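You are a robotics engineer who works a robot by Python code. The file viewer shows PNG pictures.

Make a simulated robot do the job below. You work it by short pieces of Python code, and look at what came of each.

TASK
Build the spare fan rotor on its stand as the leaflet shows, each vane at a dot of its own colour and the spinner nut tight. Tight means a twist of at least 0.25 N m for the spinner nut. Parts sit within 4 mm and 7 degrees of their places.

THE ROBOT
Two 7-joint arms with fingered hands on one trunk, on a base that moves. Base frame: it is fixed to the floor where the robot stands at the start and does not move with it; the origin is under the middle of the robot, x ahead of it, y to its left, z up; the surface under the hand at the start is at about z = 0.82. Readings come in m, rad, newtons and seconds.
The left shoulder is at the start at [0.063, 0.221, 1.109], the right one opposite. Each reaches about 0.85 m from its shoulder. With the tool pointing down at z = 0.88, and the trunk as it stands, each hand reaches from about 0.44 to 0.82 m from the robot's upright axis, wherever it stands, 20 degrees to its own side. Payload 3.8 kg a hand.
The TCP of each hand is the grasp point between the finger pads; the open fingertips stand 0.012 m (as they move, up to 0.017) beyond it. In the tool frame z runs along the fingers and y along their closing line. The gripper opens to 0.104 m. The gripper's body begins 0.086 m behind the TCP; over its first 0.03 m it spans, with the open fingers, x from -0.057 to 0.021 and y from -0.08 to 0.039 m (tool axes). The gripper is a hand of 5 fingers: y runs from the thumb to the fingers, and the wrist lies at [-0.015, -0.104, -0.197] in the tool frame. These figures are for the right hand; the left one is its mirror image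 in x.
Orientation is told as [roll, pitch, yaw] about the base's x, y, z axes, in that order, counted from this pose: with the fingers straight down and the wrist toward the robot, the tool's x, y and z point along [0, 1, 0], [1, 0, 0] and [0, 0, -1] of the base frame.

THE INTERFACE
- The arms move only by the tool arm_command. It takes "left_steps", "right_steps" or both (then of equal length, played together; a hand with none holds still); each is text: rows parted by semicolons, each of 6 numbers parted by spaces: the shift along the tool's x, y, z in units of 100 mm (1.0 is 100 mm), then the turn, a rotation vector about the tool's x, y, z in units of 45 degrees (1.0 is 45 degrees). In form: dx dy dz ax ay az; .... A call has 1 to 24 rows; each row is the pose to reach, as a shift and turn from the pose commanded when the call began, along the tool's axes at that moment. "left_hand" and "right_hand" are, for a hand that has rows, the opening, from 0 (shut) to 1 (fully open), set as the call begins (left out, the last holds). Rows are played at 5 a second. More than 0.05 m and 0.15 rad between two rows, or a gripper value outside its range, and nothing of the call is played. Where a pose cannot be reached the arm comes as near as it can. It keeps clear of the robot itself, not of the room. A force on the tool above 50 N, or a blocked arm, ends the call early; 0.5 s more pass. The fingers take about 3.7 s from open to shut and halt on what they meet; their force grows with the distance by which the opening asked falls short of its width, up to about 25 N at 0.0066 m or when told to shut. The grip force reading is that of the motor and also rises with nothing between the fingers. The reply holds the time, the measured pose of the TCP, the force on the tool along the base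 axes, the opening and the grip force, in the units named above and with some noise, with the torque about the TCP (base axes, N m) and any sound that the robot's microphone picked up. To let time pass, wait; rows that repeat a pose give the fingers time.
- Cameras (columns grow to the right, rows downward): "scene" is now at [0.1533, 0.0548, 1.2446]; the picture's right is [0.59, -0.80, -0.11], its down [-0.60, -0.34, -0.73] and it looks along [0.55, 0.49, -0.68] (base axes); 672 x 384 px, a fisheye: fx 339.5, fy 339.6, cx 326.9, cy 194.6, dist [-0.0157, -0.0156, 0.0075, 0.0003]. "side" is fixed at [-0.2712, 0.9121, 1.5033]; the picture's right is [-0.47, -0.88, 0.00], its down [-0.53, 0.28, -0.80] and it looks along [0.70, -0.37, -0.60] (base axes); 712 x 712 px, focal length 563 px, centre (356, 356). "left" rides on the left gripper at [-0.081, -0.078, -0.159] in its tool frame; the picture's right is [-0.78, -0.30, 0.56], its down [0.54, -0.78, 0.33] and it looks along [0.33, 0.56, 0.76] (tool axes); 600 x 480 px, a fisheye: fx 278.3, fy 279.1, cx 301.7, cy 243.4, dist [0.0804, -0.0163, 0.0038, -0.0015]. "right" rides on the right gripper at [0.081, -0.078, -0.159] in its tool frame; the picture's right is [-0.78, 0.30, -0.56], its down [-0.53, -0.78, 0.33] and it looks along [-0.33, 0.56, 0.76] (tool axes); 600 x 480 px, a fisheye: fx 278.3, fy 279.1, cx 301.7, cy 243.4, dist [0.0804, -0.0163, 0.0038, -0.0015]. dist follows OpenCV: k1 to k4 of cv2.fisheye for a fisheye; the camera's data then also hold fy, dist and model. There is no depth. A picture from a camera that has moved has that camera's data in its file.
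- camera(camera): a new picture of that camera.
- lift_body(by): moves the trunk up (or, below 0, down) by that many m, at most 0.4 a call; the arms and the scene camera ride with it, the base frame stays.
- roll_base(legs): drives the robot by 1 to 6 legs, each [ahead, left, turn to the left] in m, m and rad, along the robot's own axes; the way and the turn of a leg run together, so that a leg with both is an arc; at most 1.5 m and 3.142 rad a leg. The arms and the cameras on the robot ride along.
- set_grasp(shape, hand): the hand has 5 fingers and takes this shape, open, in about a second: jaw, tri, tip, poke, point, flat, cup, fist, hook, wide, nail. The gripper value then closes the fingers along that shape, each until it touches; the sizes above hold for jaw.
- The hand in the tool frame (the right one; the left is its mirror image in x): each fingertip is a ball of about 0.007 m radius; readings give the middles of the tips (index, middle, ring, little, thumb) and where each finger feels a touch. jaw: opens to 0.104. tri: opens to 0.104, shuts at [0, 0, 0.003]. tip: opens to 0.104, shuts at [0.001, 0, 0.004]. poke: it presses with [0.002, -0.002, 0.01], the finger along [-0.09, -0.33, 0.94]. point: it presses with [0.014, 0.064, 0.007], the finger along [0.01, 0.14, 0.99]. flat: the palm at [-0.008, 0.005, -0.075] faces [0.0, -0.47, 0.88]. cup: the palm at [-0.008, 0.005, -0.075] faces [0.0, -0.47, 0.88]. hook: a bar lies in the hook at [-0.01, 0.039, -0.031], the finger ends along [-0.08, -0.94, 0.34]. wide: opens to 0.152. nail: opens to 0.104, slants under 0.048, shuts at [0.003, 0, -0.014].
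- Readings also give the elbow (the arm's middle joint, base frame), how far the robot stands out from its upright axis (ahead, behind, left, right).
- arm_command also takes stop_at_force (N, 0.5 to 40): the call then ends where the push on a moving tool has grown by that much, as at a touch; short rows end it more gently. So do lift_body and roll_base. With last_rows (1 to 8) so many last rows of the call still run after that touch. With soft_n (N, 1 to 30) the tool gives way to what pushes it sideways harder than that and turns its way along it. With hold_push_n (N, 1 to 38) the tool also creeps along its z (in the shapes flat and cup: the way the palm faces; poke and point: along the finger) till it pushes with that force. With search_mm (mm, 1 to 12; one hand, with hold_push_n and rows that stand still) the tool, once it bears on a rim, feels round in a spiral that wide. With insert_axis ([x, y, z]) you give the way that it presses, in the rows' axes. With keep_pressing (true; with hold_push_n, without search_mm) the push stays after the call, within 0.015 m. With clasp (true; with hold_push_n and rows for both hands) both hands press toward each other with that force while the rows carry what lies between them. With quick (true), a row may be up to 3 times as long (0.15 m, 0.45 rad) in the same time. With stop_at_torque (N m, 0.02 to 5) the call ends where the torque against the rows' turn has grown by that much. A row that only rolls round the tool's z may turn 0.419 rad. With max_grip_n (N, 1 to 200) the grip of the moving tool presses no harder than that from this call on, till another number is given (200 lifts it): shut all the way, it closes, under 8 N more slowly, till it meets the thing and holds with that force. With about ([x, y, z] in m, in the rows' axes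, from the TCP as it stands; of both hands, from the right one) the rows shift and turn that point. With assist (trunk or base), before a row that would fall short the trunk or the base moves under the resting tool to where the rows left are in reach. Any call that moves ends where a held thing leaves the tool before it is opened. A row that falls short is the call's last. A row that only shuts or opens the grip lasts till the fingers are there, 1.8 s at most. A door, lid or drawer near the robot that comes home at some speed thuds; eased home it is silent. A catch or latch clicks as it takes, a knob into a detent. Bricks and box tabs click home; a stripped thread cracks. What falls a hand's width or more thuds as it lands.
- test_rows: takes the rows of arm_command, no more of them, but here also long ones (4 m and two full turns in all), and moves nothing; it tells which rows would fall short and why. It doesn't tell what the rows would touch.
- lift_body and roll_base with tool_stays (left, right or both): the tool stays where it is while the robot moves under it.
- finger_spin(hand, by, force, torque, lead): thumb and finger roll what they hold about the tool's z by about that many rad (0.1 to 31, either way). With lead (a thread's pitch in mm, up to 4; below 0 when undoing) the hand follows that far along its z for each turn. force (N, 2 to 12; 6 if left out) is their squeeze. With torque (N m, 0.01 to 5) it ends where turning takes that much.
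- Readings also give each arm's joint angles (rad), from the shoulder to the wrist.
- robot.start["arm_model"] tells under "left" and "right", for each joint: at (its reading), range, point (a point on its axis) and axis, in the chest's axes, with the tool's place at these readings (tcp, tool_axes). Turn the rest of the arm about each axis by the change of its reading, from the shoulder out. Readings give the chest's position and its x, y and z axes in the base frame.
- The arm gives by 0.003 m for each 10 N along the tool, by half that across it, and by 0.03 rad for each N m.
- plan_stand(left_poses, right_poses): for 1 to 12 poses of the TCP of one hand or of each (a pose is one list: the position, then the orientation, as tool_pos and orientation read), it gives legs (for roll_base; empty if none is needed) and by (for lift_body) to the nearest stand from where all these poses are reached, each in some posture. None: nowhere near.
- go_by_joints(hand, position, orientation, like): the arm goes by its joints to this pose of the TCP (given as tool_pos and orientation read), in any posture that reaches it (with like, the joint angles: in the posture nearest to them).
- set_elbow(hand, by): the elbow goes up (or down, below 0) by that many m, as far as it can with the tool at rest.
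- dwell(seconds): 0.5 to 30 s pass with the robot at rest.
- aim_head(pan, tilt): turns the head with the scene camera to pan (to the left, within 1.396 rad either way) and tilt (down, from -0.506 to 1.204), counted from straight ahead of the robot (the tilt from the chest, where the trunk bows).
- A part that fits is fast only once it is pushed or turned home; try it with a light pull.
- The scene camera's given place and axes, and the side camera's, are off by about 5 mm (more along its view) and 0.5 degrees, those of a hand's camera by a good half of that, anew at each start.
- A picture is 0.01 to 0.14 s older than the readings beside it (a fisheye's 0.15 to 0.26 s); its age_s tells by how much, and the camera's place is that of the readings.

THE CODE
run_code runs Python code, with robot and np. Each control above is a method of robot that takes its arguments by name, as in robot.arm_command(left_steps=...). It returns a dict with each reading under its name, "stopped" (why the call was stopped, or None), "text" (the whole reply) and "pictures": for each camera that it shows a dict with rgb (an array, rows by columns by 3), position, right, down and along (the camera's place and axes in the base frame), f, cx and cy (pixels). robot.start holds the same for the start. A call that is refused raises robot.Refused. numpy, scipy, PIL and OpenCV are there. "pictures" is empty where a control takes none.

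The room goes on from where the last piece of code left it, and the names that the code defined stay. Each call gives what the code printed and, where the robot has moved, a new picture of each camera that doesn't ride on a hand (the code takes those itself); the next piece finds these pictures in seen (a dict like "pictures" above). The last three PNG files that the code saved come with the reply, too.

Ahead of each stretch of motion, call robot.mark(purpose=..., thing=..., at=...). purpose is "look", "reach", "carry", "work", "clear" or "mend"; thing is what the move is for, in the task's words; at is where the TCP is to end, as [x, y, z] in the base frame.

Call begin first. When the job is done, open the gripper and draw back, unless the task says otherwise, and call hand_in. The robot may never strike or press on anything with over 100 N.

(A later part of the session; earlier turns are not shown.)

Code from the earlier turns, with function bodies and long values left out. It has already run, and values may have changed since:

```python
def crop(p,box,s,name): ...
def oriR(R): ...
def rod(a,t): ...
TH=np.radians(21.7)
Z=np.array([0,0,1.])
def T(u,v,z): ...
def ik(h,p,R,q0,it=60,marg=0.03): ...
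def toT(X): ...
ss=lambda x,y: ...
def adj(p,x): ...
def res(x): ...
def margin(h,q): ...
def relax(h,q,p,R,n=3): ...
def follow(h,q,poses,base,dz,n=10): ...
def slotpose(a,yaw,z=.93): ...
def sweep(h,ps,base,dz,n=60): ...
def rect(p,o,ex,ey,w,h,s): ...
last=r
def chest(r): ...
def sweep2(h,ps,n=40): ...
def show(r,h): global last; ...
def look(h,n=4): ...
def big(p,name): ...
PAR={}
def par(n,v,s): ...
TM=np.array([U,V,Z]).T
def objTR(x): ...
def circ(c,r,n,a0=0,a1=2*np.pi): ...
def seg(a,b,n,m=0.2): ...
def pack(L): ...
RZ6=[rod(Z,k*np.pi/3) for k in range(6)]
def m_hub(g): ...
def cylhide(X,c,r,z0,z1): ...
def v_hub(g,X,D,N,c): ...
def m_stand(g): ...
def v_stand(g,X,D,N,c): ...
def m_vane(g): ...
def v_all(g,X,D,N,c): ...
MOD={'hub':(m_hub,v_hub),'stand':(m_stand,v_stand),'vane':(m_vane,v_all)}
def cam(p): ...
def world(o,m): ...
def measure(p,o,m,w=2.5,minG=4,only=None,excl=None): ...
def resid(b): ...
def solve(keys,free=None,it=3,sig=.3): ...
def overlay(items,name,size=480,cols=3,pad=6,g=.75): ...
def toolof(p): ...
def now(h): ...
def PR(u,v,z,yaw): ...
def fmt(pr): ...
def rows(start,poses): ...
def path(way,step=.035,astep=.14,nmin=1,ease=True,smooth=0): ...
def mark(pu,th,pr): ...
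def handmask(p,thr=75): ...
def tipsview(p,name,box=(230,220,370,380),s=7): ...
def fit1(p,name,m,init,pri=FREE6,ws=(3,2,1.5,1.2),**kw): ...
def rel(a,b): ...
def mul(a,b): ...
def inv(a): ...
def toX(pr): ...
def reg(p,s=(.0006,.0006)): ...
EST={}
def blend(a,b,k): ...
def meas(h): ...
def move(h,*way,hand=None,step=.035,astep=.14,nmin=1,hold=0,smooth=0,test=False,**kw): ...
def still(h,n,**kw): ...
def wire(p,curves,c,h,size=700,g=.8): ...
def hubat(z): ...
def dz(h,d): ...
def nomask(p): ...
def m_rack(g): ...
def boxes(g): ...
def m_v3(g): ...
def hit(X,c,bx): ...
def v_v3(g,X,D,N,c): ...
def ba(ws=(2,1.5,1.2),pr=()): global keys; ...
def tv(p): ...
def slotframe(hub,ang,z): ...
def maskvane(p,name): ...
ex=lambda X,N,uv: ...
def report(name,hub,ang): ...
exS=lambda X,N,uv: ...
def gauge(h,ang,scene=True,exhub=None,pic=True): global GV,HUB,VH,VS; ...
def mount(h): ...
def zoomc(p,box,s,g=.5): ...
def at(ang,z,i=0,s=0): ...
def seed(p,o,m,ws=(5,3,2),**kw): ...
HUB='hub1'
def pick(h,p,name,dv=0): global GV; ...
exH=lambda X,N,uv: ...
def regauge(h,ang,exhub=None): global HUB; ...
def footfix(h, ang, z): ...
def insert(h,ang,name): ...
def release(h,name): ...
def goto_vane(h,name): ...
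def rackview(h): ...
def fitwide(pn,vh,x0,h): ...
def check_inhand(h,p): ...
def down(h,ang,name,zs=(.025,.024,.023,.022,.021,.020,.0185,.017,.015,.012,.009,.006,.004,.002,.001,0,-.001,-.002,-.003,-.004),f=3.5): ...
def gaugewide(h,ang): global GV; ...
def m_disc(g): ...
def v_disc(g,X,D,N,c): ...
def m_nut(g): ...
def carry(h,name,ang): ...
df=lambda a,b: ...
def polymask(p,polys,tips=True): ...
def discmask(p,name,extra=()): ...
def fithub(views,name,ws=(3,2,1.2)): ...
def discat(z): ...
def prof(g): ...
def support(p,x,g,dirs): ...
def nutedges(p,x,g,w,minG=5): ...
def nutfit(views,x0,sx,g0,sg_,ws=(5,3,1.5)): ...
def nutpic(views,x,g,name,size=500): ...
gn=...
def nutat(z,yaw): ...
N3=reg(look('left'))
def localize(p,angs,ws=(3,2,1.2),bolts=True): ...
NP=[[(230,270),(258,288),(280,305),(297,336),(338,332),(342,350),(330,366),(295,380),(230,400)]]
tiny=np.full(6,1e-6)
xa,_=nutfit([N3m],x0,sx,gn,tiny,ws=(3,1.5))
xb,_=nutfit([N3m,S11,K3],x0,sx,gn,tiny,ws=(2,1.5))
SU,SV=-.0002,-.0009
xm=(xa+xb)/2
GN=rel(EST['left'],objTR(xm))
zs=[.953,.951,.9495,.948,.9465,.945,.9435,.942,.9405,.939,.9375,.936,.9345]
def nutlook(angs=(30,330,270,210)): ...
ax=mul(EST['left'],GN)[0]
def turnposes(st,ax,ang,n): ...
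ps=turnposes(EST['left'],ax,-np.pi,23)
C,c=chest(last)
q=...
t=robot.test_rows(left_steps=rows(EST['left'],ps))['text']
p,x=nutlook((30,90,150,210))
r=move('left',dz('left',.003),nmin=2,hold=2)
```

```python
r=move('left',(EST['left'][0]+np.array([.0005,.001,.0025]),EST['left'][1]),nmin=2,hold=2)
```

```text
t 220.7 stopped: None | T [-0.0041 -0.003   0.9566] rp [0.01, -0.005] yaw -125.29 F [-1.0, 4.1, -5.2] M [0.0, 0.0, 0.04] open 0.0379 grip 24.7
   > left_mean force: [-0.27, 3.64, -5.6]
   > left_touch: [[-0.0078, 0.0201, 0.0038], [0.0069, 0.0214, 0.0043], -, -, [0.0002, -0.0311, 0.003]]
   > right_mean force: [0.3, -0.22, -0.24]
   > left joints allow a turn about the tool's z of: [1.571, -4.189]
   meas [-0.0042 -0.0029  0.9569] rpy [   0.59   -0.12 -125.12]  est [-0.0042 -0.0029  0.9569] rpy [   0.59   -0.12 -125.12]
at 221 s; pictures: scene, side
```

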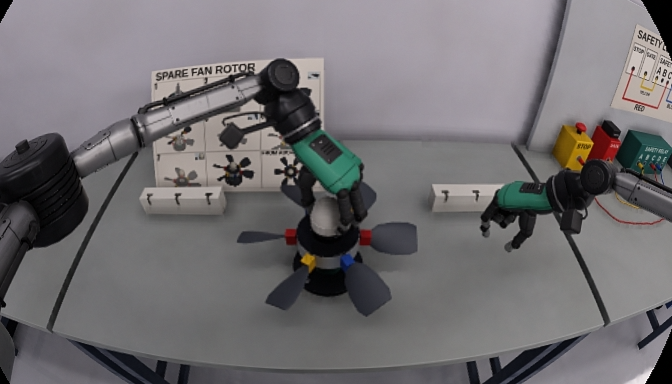

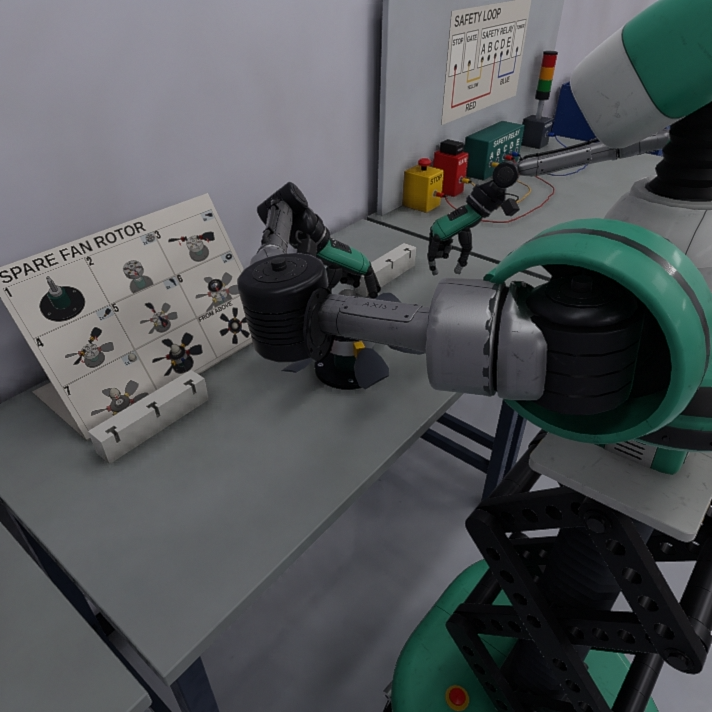

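```python
mark('work','spinner nut',PR(SU,SV,.955,-125))
r=move('left',dz('left',-.0035),hand=.67,nmin=2,hold=4);EST['left']=meas('left')
def roll(ang,rate=.3,**kw):
    n=int(np.ceil(abs(ang)/rate))+1;w=np.ones(n);w[0]=w[-1]=.5;a=np.cumsum(w)/w.sum()*ang
    r=robot.arm_command(left_steps='; '.join('0 0 0 0 0 %.5f'%(x/(np.pi/4)) for x in a),**kw);show(r,'left');m=meas('left')
    e=(EST['left'][0],EST['left'][1]@rod(Z,ang));EST['left']=m if r['stopped'] or 'hold_push_n' in kw else blend(e,m,.5);print('   est',fmt(EST['left']));return r
assert r['left_opening']>.062,r['left_opening']
st=EST['left'];ps=path([st,PR(SU,SV,.9556,-105),PR(SU,SV,.9556,-30),PR(SU,SV,.9556,55)],astep=.145)
r=robot.arm_command(left_steps=rows(st,ps));show(r,'left');m=meas('left');print(fmt(m));EST['left']=blend(ps[-1],m,.5)
GN=(np.array([0,0,.0128]),np.diag([1.,-1,-1]))
r=still('left',1,hand=0,max_grip_n=12)
p,x=nutlook()
```

```text
t 222.4 stopped: None | T [-0.0032 -0.0046  0.9567] rp [0.009, -0.004] yaw -125.29 F [0.5, 0.1, 0.1] M [-0.02, 0.03, -0.02] open 0.0684 grip 0.0
   > left_mean force: [0.07, 0.39, -0.15]
   > right_mean force: [-0.12, -0.14, -0.09]
   > left joints allow a turn about the tool's z of: [1.571, -4.189]
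   meas [-0.0042 -0.0038  0.9573] rpy [   0.42    0.03 -125.18]  est [-0.0042 -0.0038  0.9573] rpy [   0.42    0.03 -125.18]
t 227.4 stopped: None | T [ 0.0002 -0.0003  0.955 ] rp [-0.003, 0.005] yaw 55.13 F [0.3, 0.7, 0.0] M [0.0, -0.01, 0.03] open 0.0683 grip 0.1
   > left joints allow a turn about the tool's z of: [4.712, -1.047]
[ 0.0005 -0.0003  0.955 ] rpy [-0.03  0.33 55.25]
t 229.1 stopped: None | T [ 0.0003 -0.0001  0.9551] rp [-0.003, 0.005] yaw 55.02 F [0.7, 1.2, 1.8] M [0.03, -0.01, 0.01] open 0.0452 grip 11.9
   > left_mean force: [0.2, 0.43, 0.04]
   > left_touch: [[-0.0063, 0.0264, 0.0044], [0.0086, 0.0265, 0.0043], -, -, [0.0015, -0.0258, 0.0032]]
   > right_mean force: [0.06, 0.07, 0.03]
   > left joints allow a turn about the tool's z of: [4.712, -1.047]
   meas [ 0.0006 -0.0001  0.9551] rpy [-0.02  0.32 55.12]  est [ 0.0003 -0.0004  0.9552] rpy [-0.02  0.22 55.13]
tool [0.0007 0.0006 0.9551] rpy [-0.02  0.33 55.11] nut [ 0.0001 -0.0001  0.9427  0.0136  0.0278  2.5326]
at 229 s; pictures: scene, side, b.png, a.png
```

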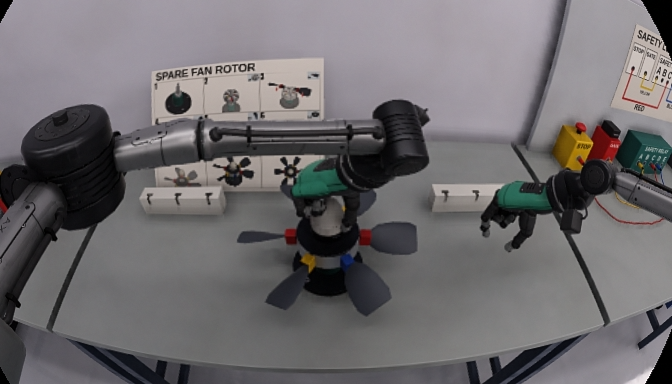

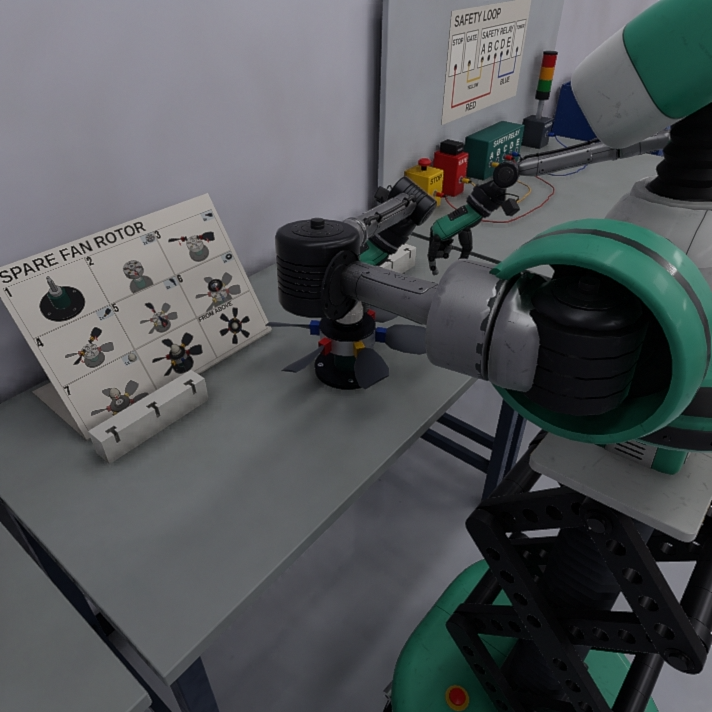

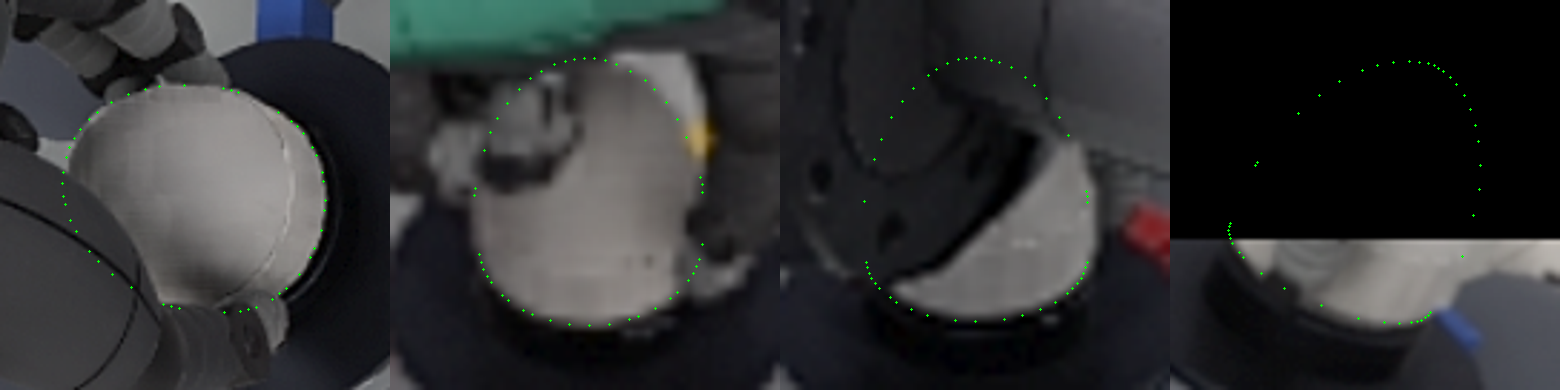

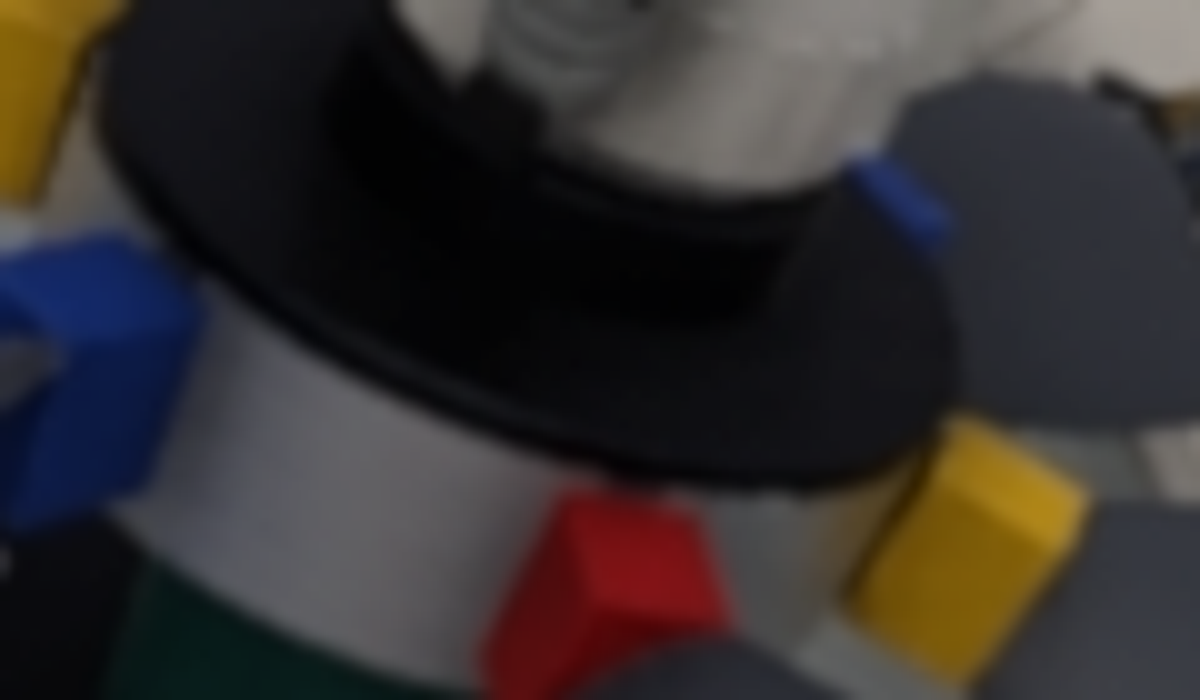

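```python
def yawnow(): return np.degrees(oriR(TM.T@EST['left'][1])[2])
def stroke(tq=.22,rate=.25):
    mark('work','spinner nut',dz('left',-.0015))
    return roll(np.radians(yawnow()+125),rate=rate,hold_push_n=2,stop_at_torque=tq)
def rewind(grip=12,to=55):
    r=still('left',1,hand=.65);assert r['left_opening']>.06
    roll(np.radians(yawnow()-to),rate=.35)
    return still('left',1,hand=0,max_grip_n=grip)
r=stroke()
if not r['stopped']:
    rewind();p,x=nutlook();r=stroke()
    p,x=nutlook((30,90,150,210))
```

```text
t 232.3 stopped: None | T [ 0.0001 -0.0002  0.9549] rp [0.001, -0.007] yaw -125.06 F [-1.4, 3.2, 2.2] M [0.08, -0.03, 0.02] open 0.0437 grip 12.2
   > left_touch: [[-0.0079, 0.0238, 0.004], [0.008, 0.024, 0.0038], -, -, [0.0006, -0.0267, 0.0027]]
   > left joints allow a turn about the tool's z of: [1.571, -4.189]
   est [-0.0011 -0.0003  0.9552] rpy [  -0.11   -0.34 -124.98]
t 234.6 stopped: None | T [ 0.0004 -0.0005  0.9546] rp [-0.001, -0.007] yaw -125.06 F [-0.7, -0.4, 0.6] M [-0.01, 0.01, -0.02] open 0.0701 grip 0.0
   > left_mean force: [-0.81, 0.48, 0.49]
   > right_mean force: [-0.12, 0.06, -0.2]
   > left joints allow a turn about the tool's z of: [1.571, -4.189]
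   meas [-0.0009 -0.0006  0.9548] rpy [  -0.13   -0.35 -125.03]  est [-0.001  -0.0004  0.955 ] rpy [  -0.12   -0.34 -125.  ]
t 237.1 stopped: None | T [ 0.0008 -0.0012  0.9537] rp [-0.003, 0.003] yaw 54.85 F [0.5, -0.7, -0.3] M [-0.03, -0.01, -0.01] open 0.0702 grip 0.1
   > left joints allow a turn about the tool's z of: [4.712, -1.047]
   est [-0.0002 -0.0008  0.9545] rpy [-0.03  0.26 54.98]
t 239.8 stopped: None | T [ 0.0004 -0.001   0.9536] rp [0.003, -0.001] yaw 54.85 F [-0.8, 3.9, 0.2] M [0.05, -0.03, 0.01] open 0.0453 grip 12.4
   > left_mean force: [0.13, 1.29, 0.02]
   > left_touch: [[-0.0078, 0.0261, 0.0042], [0.0072, 0.0252, 0.0041], -, -, [0.0011, -0.0253, 0.0026]]
   > right_mean force: [-0.01, -0.03, -0.09]
   > left joints allow a turn about the tool's z of: [4.712, -1.047]
   meas [ 0.0006 -0.0005  0.9539] rpy [ 0.06  0.14 54.93]  est [ 0.0001 -0.0007  0.9543] rpy [ 0.    0.21 54.97]
tool [0.0005 0.0004 0.9539] rpy [ 0.06  0.16 54.89] nut [0.     0.     0.9421 0.021  0.0175 2.5288]
t 243.1 stopped: None | T [ 0.0005 -0.0014  0.9529] rp [0.007, -0.006] yaw -124.89 F [-1.8, 4.0, 1.8] M [0.12, -0.02, 0.02] open 0.0457 grip 11.7
   > left_touch: [[-0.007, 0.0235, 0.0038], [0.0083, 0.0223, 0.0047], -, -, [-0.0007, -0.0289, 0.0033]]
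   > left joints allow a turn about the tool's z of: [1.571, -4.189]
   est [-0.0002 -0.0007  0.9522] rpy [   0.21   -0.3  -124.71]
tool [-0.0018 -0.0029  0.9522] rpy [   0.22   -0.33 -124.7 ] nut [-0.0006  0.0003  0.9419  0.0081  0.0179 -0.6055]
at 243 s; pictures: scene, side, b.png, a.png
```

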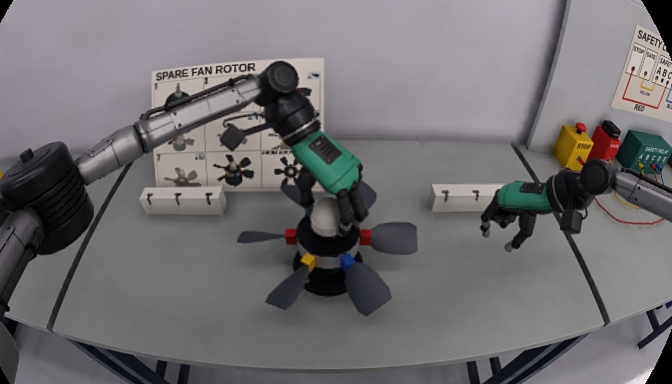

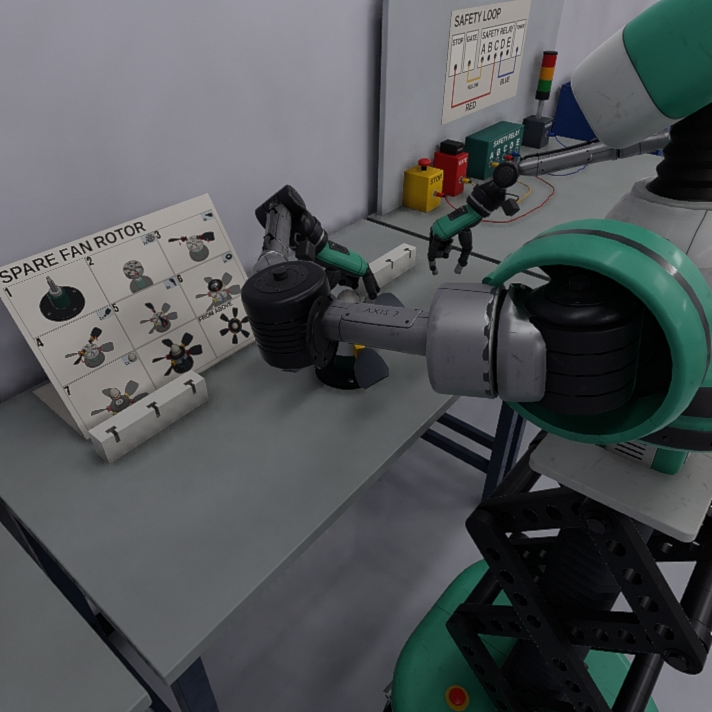

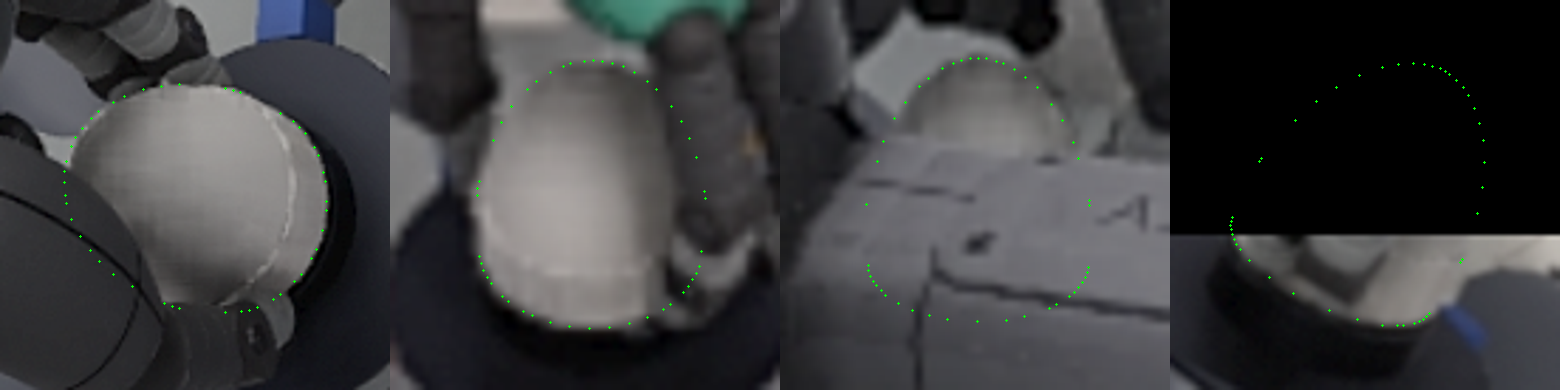

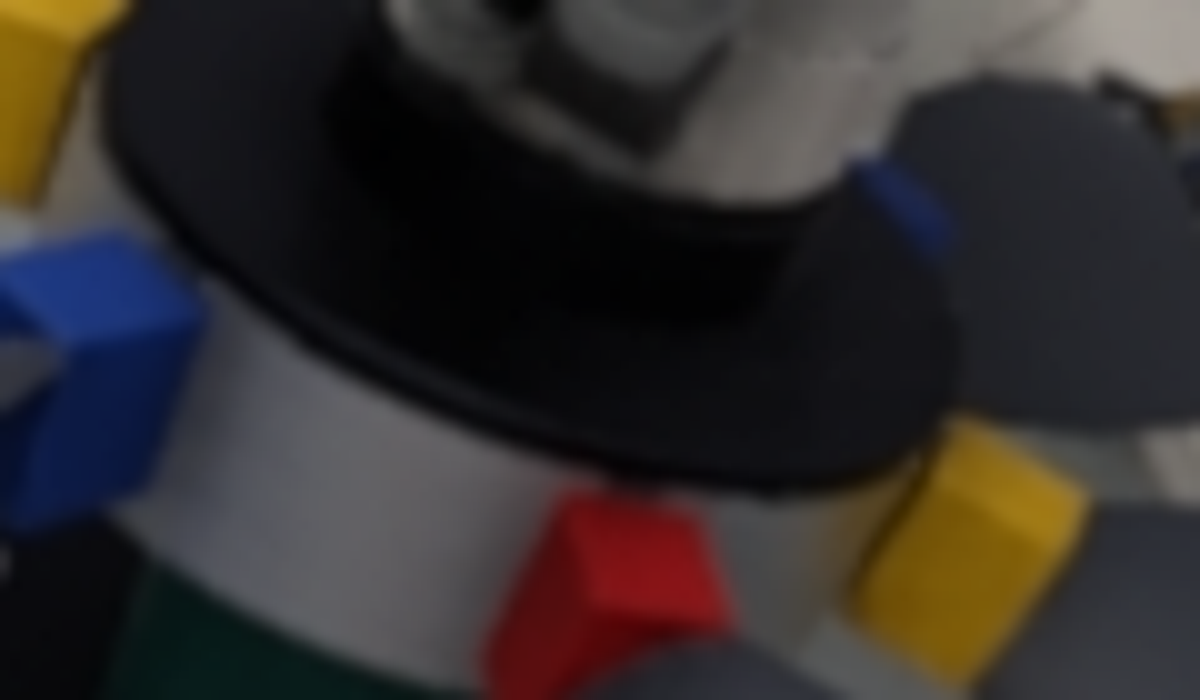

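```python
SV=-.0002;ZN=.9415;print(last['left_joint angles'])
def stroke(tq=.2,rate=.25,to=-155):
    global ZN
    mark('work','spinner nut',dz('left',-.001));y0=yawnow()
    r=roll(np.radians(y0-to),rate=rate,hold_push_n=2,stop_at_torque=tq);ZN-=.0014*(y0-yawnow())/360;print('   q',r['left_joint angles'],'ZN',round(ZN,4));return r
def rewind(grip=12,to=55):
    r=still('left',1,hand=.63);assert r['left_opening']>.058
    st=EST['left'];y0=yawnow();n=int(np.ceil(np.radians(to-y0-8)/.35))+1;w=np.ones(n);w[-1]=.5
    ys=np.r_[y0+8,y0+8+np.cumsum(w)/w.sum()*(to-y0-8)];tp=T(SU,SV,ZN+.0128);ps=[(tp,st[1]@rod(Z,-np.radians(y-y0))) for y in ys]
    r=robot.arm_command(left_steps=rows(st,ps));show(r,'left');EST['left']=blend(ps[-1],meas('left'),.5);assert not r['stopped']
    return still('left',1,hand=0,max_grip_n=grip)
def show(r,h):
    global last; last=r
    o=r[h+'_orientation'];print('t',r['t'],'stopped:',r['stopped'],'| T',toT(r[h+'_tool_pos']),'rp',o[:2],'yaw',round(np.degrees(o[2]-TH),2),'F',r[h+'_force'],'M',r[h+'_ft_torque'],'open',r[h+'_opening'],'grip',r[h+'_finger_force'])
    known=('t:','left_tool','left_orientation','left_force:','left_ft','left_opening','left_finger_force','left_shape','left_fingertips','left_joint','left_elbow','trunk travel','robot x','stands out','chest','head pan','left joints','left_mean','stopped')
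    for l in r['text'].split('\n'):
        if not l.replace('right_','left_').startswith(known): print('   >',l)
for i in range(3):
    rewind();r=stroke()
    if r['stopped']: break
p,x=nutlook((30,90,150,330))
```

```text
[1.45, 0.349, -1.461, 1.161, 2.03, -1.421, -1.435]
t 245.6 stopped: None | T [-0.0006 -0.0018  0.9512] rp [0.007, -0.006] yaw -124.89 F [-0.5, -0.5, -0.1] M [0.0, -0.03, -0.01] open 0.0646 grip 0.1
   meas [-0.0014 -0.0007  0.9518] rpy [   0.25   -0.25 -124.74]  est [-0.0006 -0.0007  0.952 ] rpy [   0.23   -0.28 -124.72]
t 248.4 stopped: None | T [-0.0003 -0.0005  0.9532] rp [-0.005, 0.007] yaw 54.73 F [1.0, -0.2, 0.6] M [-0.02, -0.03, 0.05] open 0.0646 grip 0.0
t 249.9 stopped: None | T [ 0.0001 -0.0007  0.9529] rp [-0.001, 0.005] yaw 54.62 F [0.5, 0.5, 0.2] M [0.01, -0.01, 0.04] open 0.0461 grip 12.3
   > left_touch: [[-0.0077, 0.025, 0.0043], [0.0073, 0.0252, 0.004], -, -, [0.0014, -0.0261, 0.0033]]
   meas [ 0.0002 -0.0007  0.9539] rpy [-0.23  0.35 54.79]  est [-0.0001 -0.0001  0.9539] rpy [-0.21  0.34 54.85]
t 253.6 stopped: None | T [-0.0009 -0.0009  0.9514] rp [0.01, -0.008] yaw -155.03 F [-1.0, 2.9, 1.6] M [0.06, -0.04, 0.03] open 0.0452 grip 12.4
   > left_touch: [[-0.0074, 0.0246, 0.0044], [0.0086, 0.0239, 0.0034], -, -, [-0.0005, -0.027, 0.0031]]
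   est [-0.0005  0.      0.9513] rpy [   0.43   -0.36 -154.96]
   q [1.482, 0.106, -1.471, 0.813, 2.0, -1.778, -1.955] ZN 0.9407
t 255.1 stopped: None | T [-0.0002  0.0005  0.9516] rp [0.001, -0.003] yaw -155.03 F [0.3, 0.2, -1.0] M [0.01, 0.03, 0.03] open 0.067 grip 0.0
   meas [0.     0.0006 0.9515] rpy [  -0.01   -0.05 -154.98]  est [-0.0003  0.0002  0.9514] rpy [   0.27   -0.25 -154.96]
t 258.1 stopped: None | T [ 0.0011 -0.0022  0.9541] rp [-0.005, 0.003] yaw 54.85 F [0.5, -0.3, 0.8] M [0.05, 0.04, -0.01] open 0.0674 grip 0.0
t 259.8 stopped: None | T [ 0.001  -0.0012  0.9538] rp [-0.003, 0.005] yaw 54.68 F [0.4, 2.7, -0.7] M [0.02, 0.0, -0.02] open 0.0454 grip 12.0
   > left_touch: [[-0.0084, 0.0247, 0.004], [0.0082, 0.0262, 0.0044], -, -, [0.0008, -0.0274, 0.0033]]
   meas [ 0.001  -0.001   0.9533] rpy [-0.08  0.31 54.71]  est [ 0.0007 -0.0011  0.9537] rpy [-0.18  0.3  54.86]
t 263.4 stopped: None | T [-0.0007 -0.0001  0.9517] rp [0.008, -0.004] yaw -154.86 F [-4.7, 3.4, 1.5] M [0.05, -0.04, 0.05] open 0.0451 grip 11.7
   > left_touch: [[-0.0089, 0.0244, 0.0039], [0.0076, 0.0242, 0.0043], -, -, [0.0, -0.0285, 0.003]]
   est [-0.0007  0.0005  0.9519] rpy [   0.38   -0.02 -154.79]
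   q [1.477, 0.11, -1.463, 0.824, 1.988, -1.775, -1.946] ZN 0.9399
t 265.3 stopped: None | T [-0.0007 -0.0004  0.9513] rp [0.008, -0.002] yaw -154.86 F [0.1, -0.8, 0.3] M [0.0, 0.0, 0.02] open 0.0652 grip 0.1
   meas [-0.0006  0.0003  0.9516] rpy [   0.37    0.01 -154.82]  est [-0.0006  0.0004  0.9518] rpy [   0.38   -0.01 -154.8 ]
t 268.4 stopped: None | T [-0.0014 -0.001   0.9519] rp [0.0, 0.005] yaw 54.79 F [-0.6, -0.2, 0.3] M [-0.02, -0.02, 0.0] open 0.0652 grip 0.1
t 269.9 stopped: None | T [-0.0012 -0.0007  0.9519] rp [0.001, 0.008] yaw 54.56 F [-1.2, 0.5, 1.0] M [0.01, 0.0, 0.02] open 0.0461 grip 11.9
   > left_touch: [[-0.0068, 0.0261, 0.0037], [0.0087, 0.027, 0.0045], -, -, [0.0009, -0.0256, 0.0029]]
   meas [ 0.0002 -0.0006  0.9522] rpy [ 0.08  0.43 54.75]  est [ 0.     -0.0006  0.9523] rpy [-0.11  0.33 54.89]
t 273.5 stopped: None | T [ 0.     -0.0013  0.9523] rp [0.011, -0.001] yaw -154.91 F [-4.2, 4.7, 1.9] M [0.08, -0.01, 0.02] open 0.0455 grip 11.6
   > left_touch: [[-0.0084, 0.0244, 0.0047], [0.0069, 0.0246, 0.0034], -, -, [-0.0007, -0.0266, 0.0029]]
   est [ 0.0003 -0.      0.9513] rpy [   0.54    0.07 -154.67]
   q [1.471, 0.105, -1.461, 0.813, 1.983, -1.772, -1.953] ZN 0.9391
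tool [0.0007 0.0006 0.9504] rpy [   0.55    0.06 -154.66] nut [ 0.0012  0.0012  0.9381 -0.0039 -0.0233 -1.1286]
at 273 s; pictures: scene, side, b.png, a.png
```

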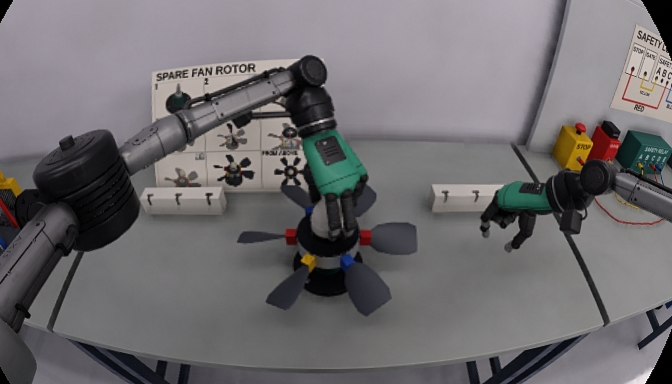

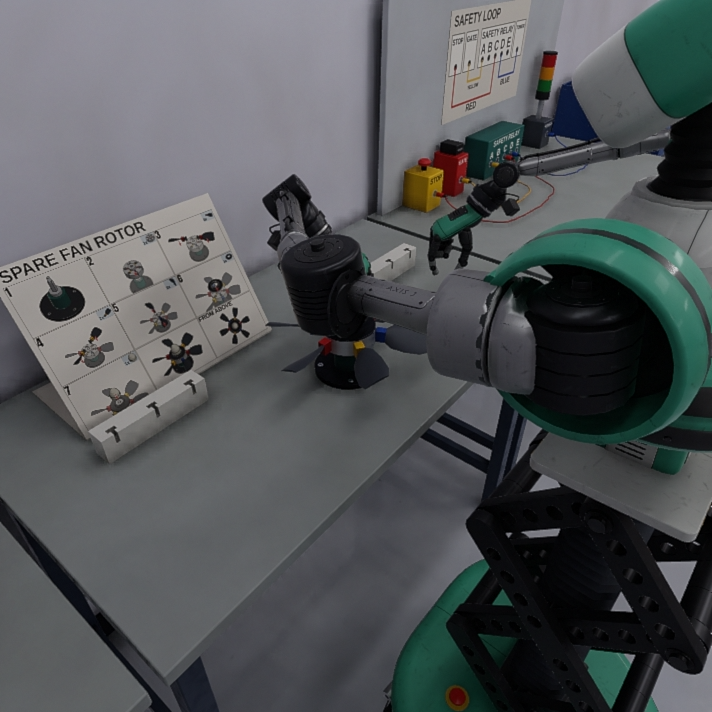

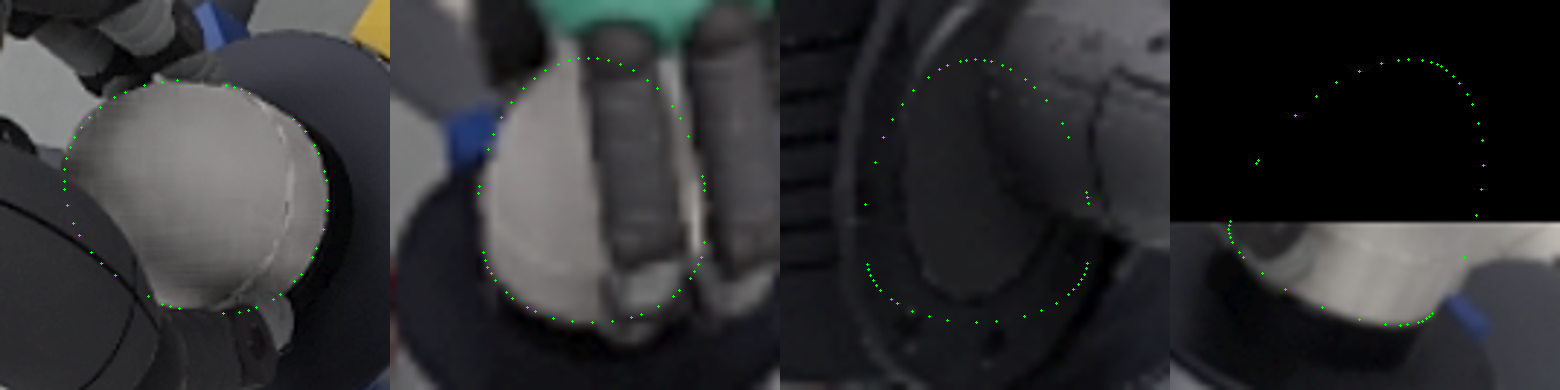

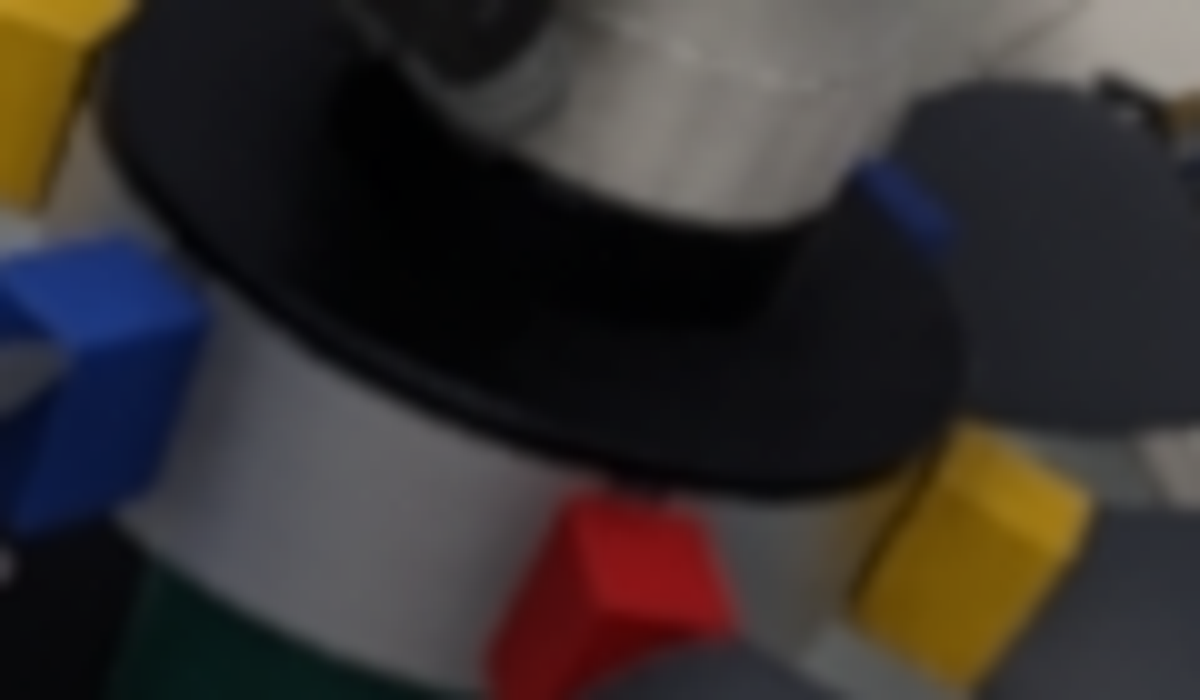

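```python
ZN=.9387
for i in range(4):
    rewind();r=stroke(tq=.16,rate=.18)
    if r['stopped']: break
y=yawnow();p,x=nutlook(tuple(a for a in (30,90,150,210,270,330) if -215<((a-y+270)%360-270)<-10))
```

```text
t 275.4 stopped: None | T [ 0.0007 -0.0023  0.9514] rp [0.011, -0.001] yaw -154.91 F [-0.5, 0.2, 0.1] M [0.0, 0.0, 0.02] open 0.0663 grip 0.1
   meas [ 0.0007 -0.0013  0.9507] rpy [   0.6     0.02 -154.6 ]  est [ 0.0004 -0.0005  0.9511] rpy [   0.56    0.05 -154.64]
t 278.5 stopped: None | T [-0.0004 -0.0011  0.9496] rp [-0.004, 0.005] yaw 54.39 F [0.6, -0.8, 0.0] M [-0.02, 0.0, 0.03] open 0.0664 grip 0.0
t 280.2 stopped: None | T [-0.0004 -0.0009  0.9495] rp [0.0, 0.006] yaw 54.22 F [-0.1, 0.9, -0.9] M [0.01, -0.01, 0.04] open 0.0465 grip 12.4
   > left_touch: [[-0.0062, 0.0269, 0.0041], [0.0086, 0.027, 0.0034], -, -, [-0.0007, -0.025, 0.0027]]
   meas [ 0.0004 -0.0014  0.9496] rpy [-0.18  0.41 54.28]  est [ 0.0002 -0.001   0.9503] rpy [-0.36  0.32 54.57]
t 285.0 stopped: None | T [0.0001 0.0008 0.9481] rp [0.013, 0.0] yaw -154.68 F [-0.9, 5.1, 2.6] M [0.08, -0.06, 0.02] open 0.0446 grip 11.8
   > left_touch: [[-0.0082, 0.0253, 0.0041], [0.0083, 0.0246, 0.0038], -, -, [-0.0005, -0.0263, 0.0032]]
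   est [0.0003 0.001  0.9485] rpy [   0.56    0.01 -154.55]
   q [1.466, 0.108, -1.452, 0.819, 1.974, -1.772, -1.95] ZN 0.9379
t 287.3 stopped: None | T [0.0022 0.0012 0.9494] rp [0.018, -0.001] yaw -154.8 F [0.3, 0.6, -0.1] M [0.0, 0.0, -0.04] open 0.0659 grip 0.1
   meas [0.0014 0.0013 0.9488] rpy [   0.95   -0.06 -154.72]  est [0.0007 0.0011 0.9486] rpy [   0.69   -0.02 -154.61]
t 290.4 stopped: None | T [-0.0019 -0.0014  0.9505] rp [-0.004, 0.003] yaw 54.56 F [0.0, -0.2, -0.7] M [0.01, 0.04, -0.03] open 0.0657 grip 0.1
t 292.1 stopped: None | T [-0.0017 -0.0018  0.949 ] rp [-0.001, 0.003] yaw 54.39 F [-0.1, 2.8, -0.2] M [0.02, 0.01, -0.03] open 0.0471 grip 12.5
   > left_touch: [[-0.0072, 0.0279, 0.0044], [0.0077, 0.0283, 0.0043], -, -, [-0.0013, -0.0242, 0.0032]]
   meas [-0.0019 -0.0023  0.9506] rpy [-0.01  0.17 54.56]  est [-0.0015 -0.0014  0.9506] rpy [-0.27  0.25 54.75]
t 295.9 stopped: stopped in row 15 (left hand): the torque grew by the amount asked; the commanded pose is now the measured one | T [-0.0007  0.0013  0.9496] rp [0.013, 0.001] yaw -83.12 F [-3.1, 2.4, 0.4] M [0.06, 0.03, 0.08] open 0.0455 grip 11.7
   > left_touch: [[-0.0085, 0.0255, 0.0036], [0.0066, 0.0259, 0.0042], -, -, [-0.0023, -0.0253, 0.0023]]
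   est [-0.0009  0.0007  0.9496] rpy [  0.71   0.1  -82.82]
   q [1.482, 0.606, -1.557, 1.595, 1.761, -0.923, -0.581] ZN 0.9374
tool [-0.0004 -0.0015  0.9498] rpy [  0.7    0.08 -82.76] nut [-0.0008 -0.0004  0.938   0.0072  0.0207  0.1264]
at 296 s; pictures: scene, side, b.png, a.png
```

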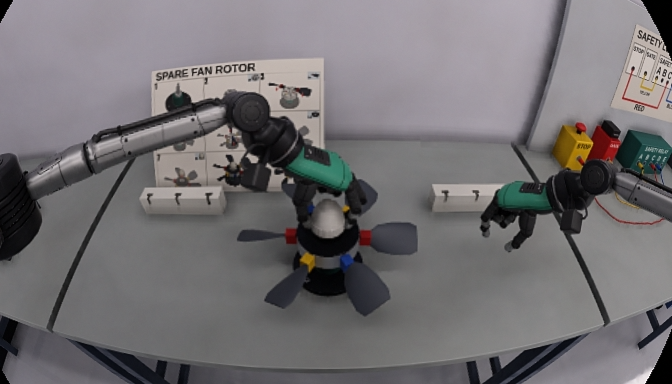

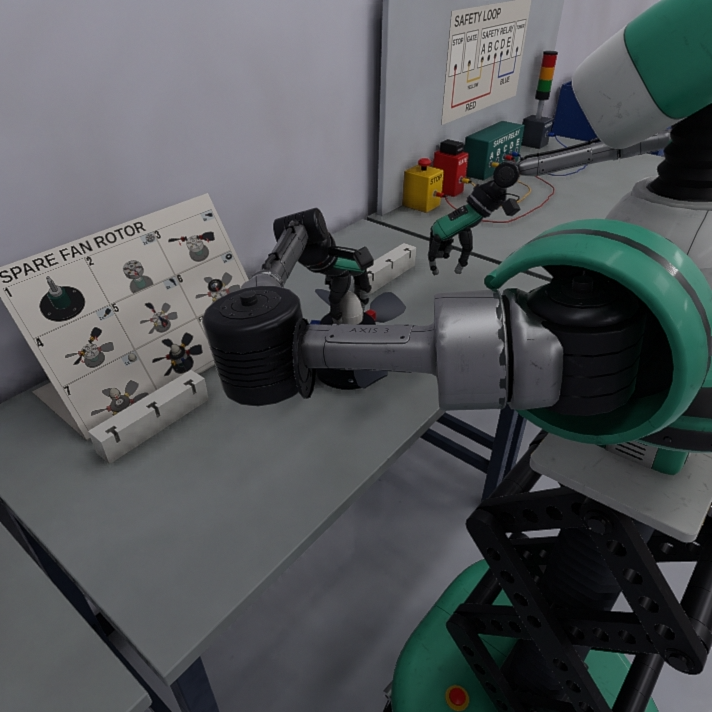

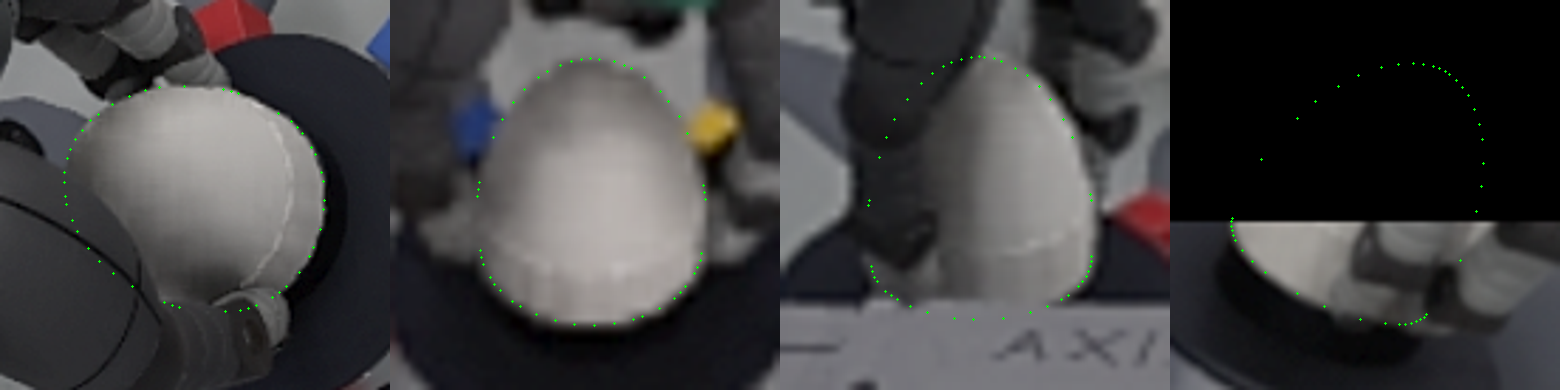

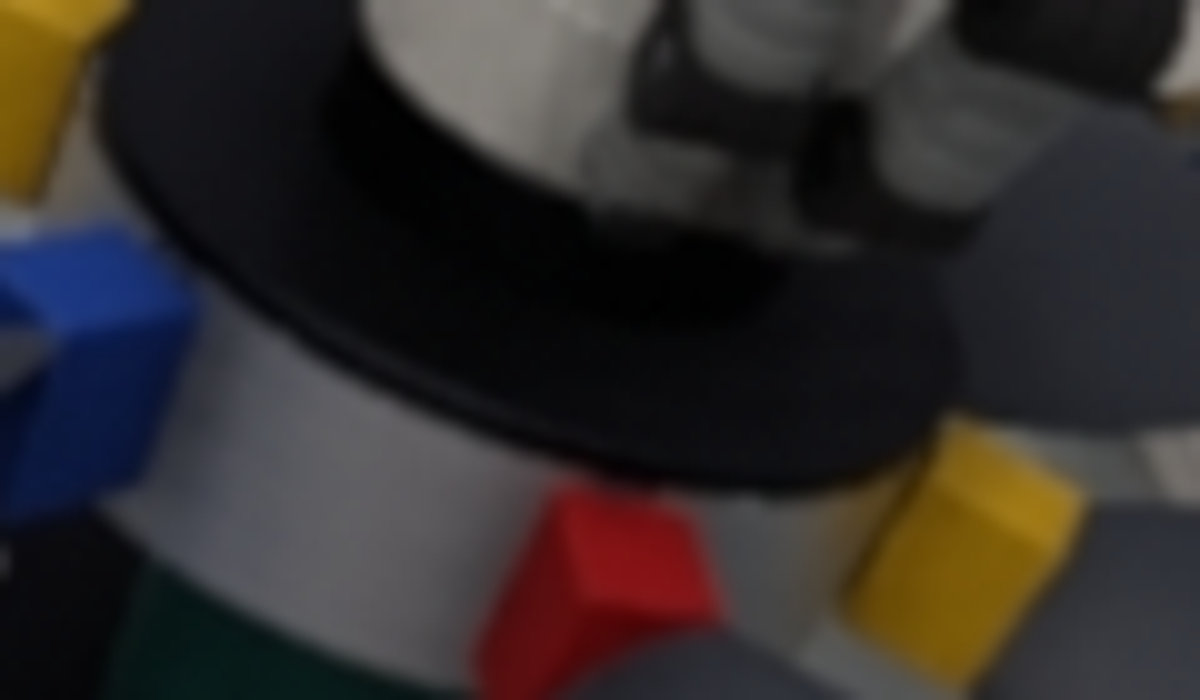

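```python
mark('work','spinner nut',EST['left'])
r=still('left',1,hand=0,max_grip_n=22)
r=roll(.8,rate=.04,stop_at_torque=float(max(.15,.38-r['left_ft_torque'][2])));print(r['text'])
```

```text
t 296.6 stopped: None | T [-0.0007  0.0018  0.9494] rp [0.013, 0.001] yaw -83.12 F [-2.4, 3.8, -0.2] M [0.09, 0.0, 0.11] open 0.0432 grip 22.2
   > left_touch: [[-0.0081, 0.0258, 0.0037], [0.007, 0.0253, 0.004], -, -, [-0.0014, -0.0261, 0.0027]]
   meas [-0.001   0.0011  0.9494] rpy [  0.66   0.09 -82.82]  est [-0.001   0.0008  0.9495] rpy [  0.69   0.1  -82.82]
t 300.1 stopped: stopped in row 8 (left hand): the torque grew by the amount asked; the commanded pose is now the measured one | T [0.0014 0.0016 0.9495] rp [0.013, 0.004] yaw -97.1 F [-2.0, 0.8, 1.8] M [0.01, -0.03, 0.33] open 0.0425 grip 22.1
   > left_touch: [[-0.0081, 0.0266, 0.0039], [0.0081, 0.0261, 0.0042], -, -, [-0.0016, -0.0252, 0.0029]]
   est [-0.0002  0.0014  0.9494] rpy [  0.64   0.38 -97.  ]
t: 300.1
left_tool_pos: [0.4857, 0.526, 0.9495]
left_orientation: [0.013, 0.004, -1.316]
left_force: [-2.0, 0.8, 1.8]
left_ft_torque: [0.01, -0.03, 0.33]
left_opening: 0.0425
left_finger_force: 22.1
left_shape: tri
left_fingertips: [[-0.0091, 0.0303, 0.0042], [0.0092, 0.0307, 0.0039], [0.0255, -0.0049, -0.067], [0.037, -0.005, -0.0707], [0.0006, -0.0307, 0.0034]]
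left_touch: [[-0.0081, 0.0266, 0.0039], [0.0081, 0.0261, 0.0042], -, -, [-0.0016, -0.0252, 0.0029]]
left_joint angles: [1.443, 0.539, -1.491, 1.464, 1.885, -1.084, -0.909]
left_elbow: [0.1774, 0.7723, 1.1655]
right_tool_pos: [0.5763, 0.2385, 0.9192]
right_orientation: [0.003, 0.006, 1.169]
right_force: [0.8, 0.9, 0.7]
right_ft_torque: [0.01, 0.01, 0.03]
right_opening: 0.0319
right_finger_force: 0.2
right_shape: tip
right_fingertips: [[0.0013, 0.0231, 0.0041], [-0.0091, -0.003, -0.0465], [-0.0246, -0.0076, -0.0557], [-0.0358, -0.0078, -0.0618], [0.0, -0.0247, 0.0036]]
right_joint angles: [1.916, 1.358, -2.161, 1.852, 1.843, -0.649, -0.496]
right_elbow: [0.3248, -0.0802, 1.2227]
left joints allow a turn about the tool's z of: [2.094, -3.665]
trunk travel left (down, up): [-0.291, 0.165]
robot x, y, heading: [0.0335, 0.3441, 0.379]
stands out: [0.567, 0.389, 0.415, 0.569]
chest position: [0.0237, 0.3402, 1.2189]
chest axes: [[0.9273, 0.3672, -0.0733], [-0.3682, 0.9298, -0.0002], [0.0681, 0.0271, 0.9973]]
head pan, tilt: [0.002, 0.681]
stopped in row 8 (left hand): the torque grew by the amount asked; the commanded pose is now the measured one
at 300 s; pictures: scene, side
```

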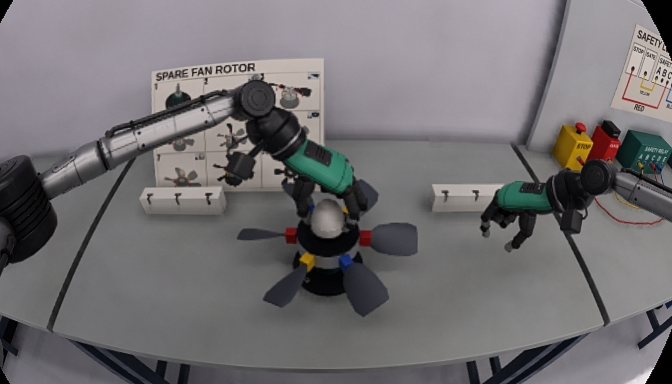

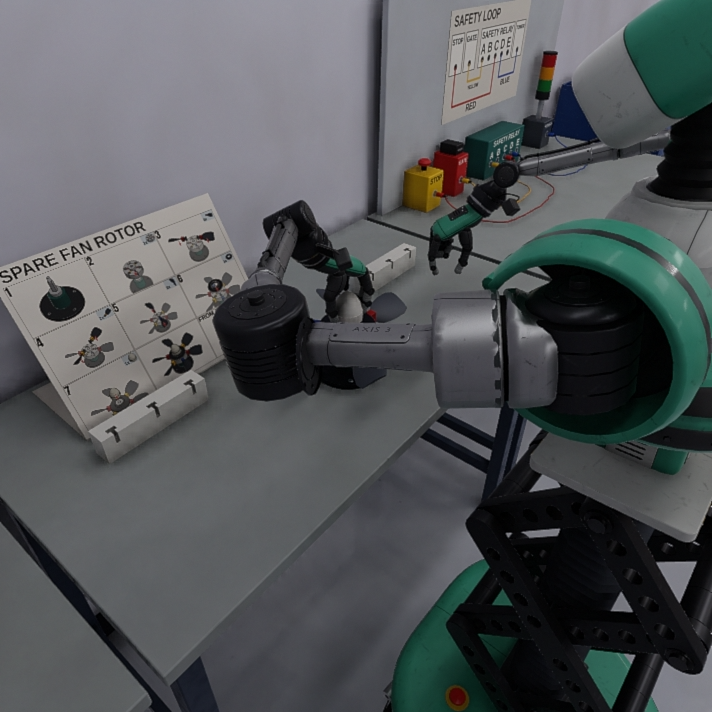

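```python
r=robot.arm_command(left_steps='; '.join('0 0 0 0 0 %.4f'%(a/(np.pi/4)) for a in [.02,.04,.06,.08,.08,.08]),stop_at_torque=.17);show(r,'left');EST['left']=meas('left');print([l for l in r['text'].split('\n') if 'mean' in l or 'sound' in l])
p=reg(look('left'));s=reg(look('scene',6));k=reg(look('right'))
def m_rot(g):
    X,D,N=m_v3(PAR['g_v3']);i=N=='ctop';X,D=X[i],D[i];Rv=rod(np.array([0,1.,0]),g[2]);X=(X@Rv.T)*[-1,-1,1]+[g[0],0,g[1]];D=(D@Rv.T)*[-1,-1,1]
    return np.vstack([X@R.T for R in RZ6]),np.vstack([D@R.T for R in RZ6]),np.array(['ctop']*len(X)*6)
MOD['rot']=(m_rot,lambda g,X,D,N,c:~cylhide(X,c,.053,0,.004)&~cylhide(X,c,.029,0,.07));par('g_rot',[.062,-.001,-.02],[.0005,.001,.01])
x=PAR[HUB].copy();x[5]-=.03;par('rot',x,[.0005,.0005,.0002,.003,.003,.1])
for w in (3,2,1.2): solve([measure(q,'rot','rot',w=w,minG=8) for q in (p,s,k)],free=['rot']+[q['id'] for q in (p,s,k)])
print(PAR['rot'],np.degrees(PAR['rot'][5]-PAR['stand'][5])-90)
overlay([(q,'rot','rot') for q in (p,s,k)],'b.png',size=520)
```

```text
t 302.1 stopped: None | T [0.0004 0.0012 0.9497] rp [0.013, 0.004] yaw -101.17 F [-1.8, 2.2, 0.2] M [0.02, -0.02, 0.41] open 0.0425 grip 22.5
   > left_touch: [[-0.0089, 0.0259, 0.0043], [0.0065, 0.026, 0.0044], -, -, [0.0, -0.0251, 0.0031]]
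['left_mean force: [-1.75, 2.53, 0.57]', 'right_mean force: [0.08, -0.01, -0.18]']
[ 0.0001 -0.0002  0.9211  0.0011 -0.0015  1.5309] -3.4793306654827205
at 302 s; pictures: scene, side, b.png
```

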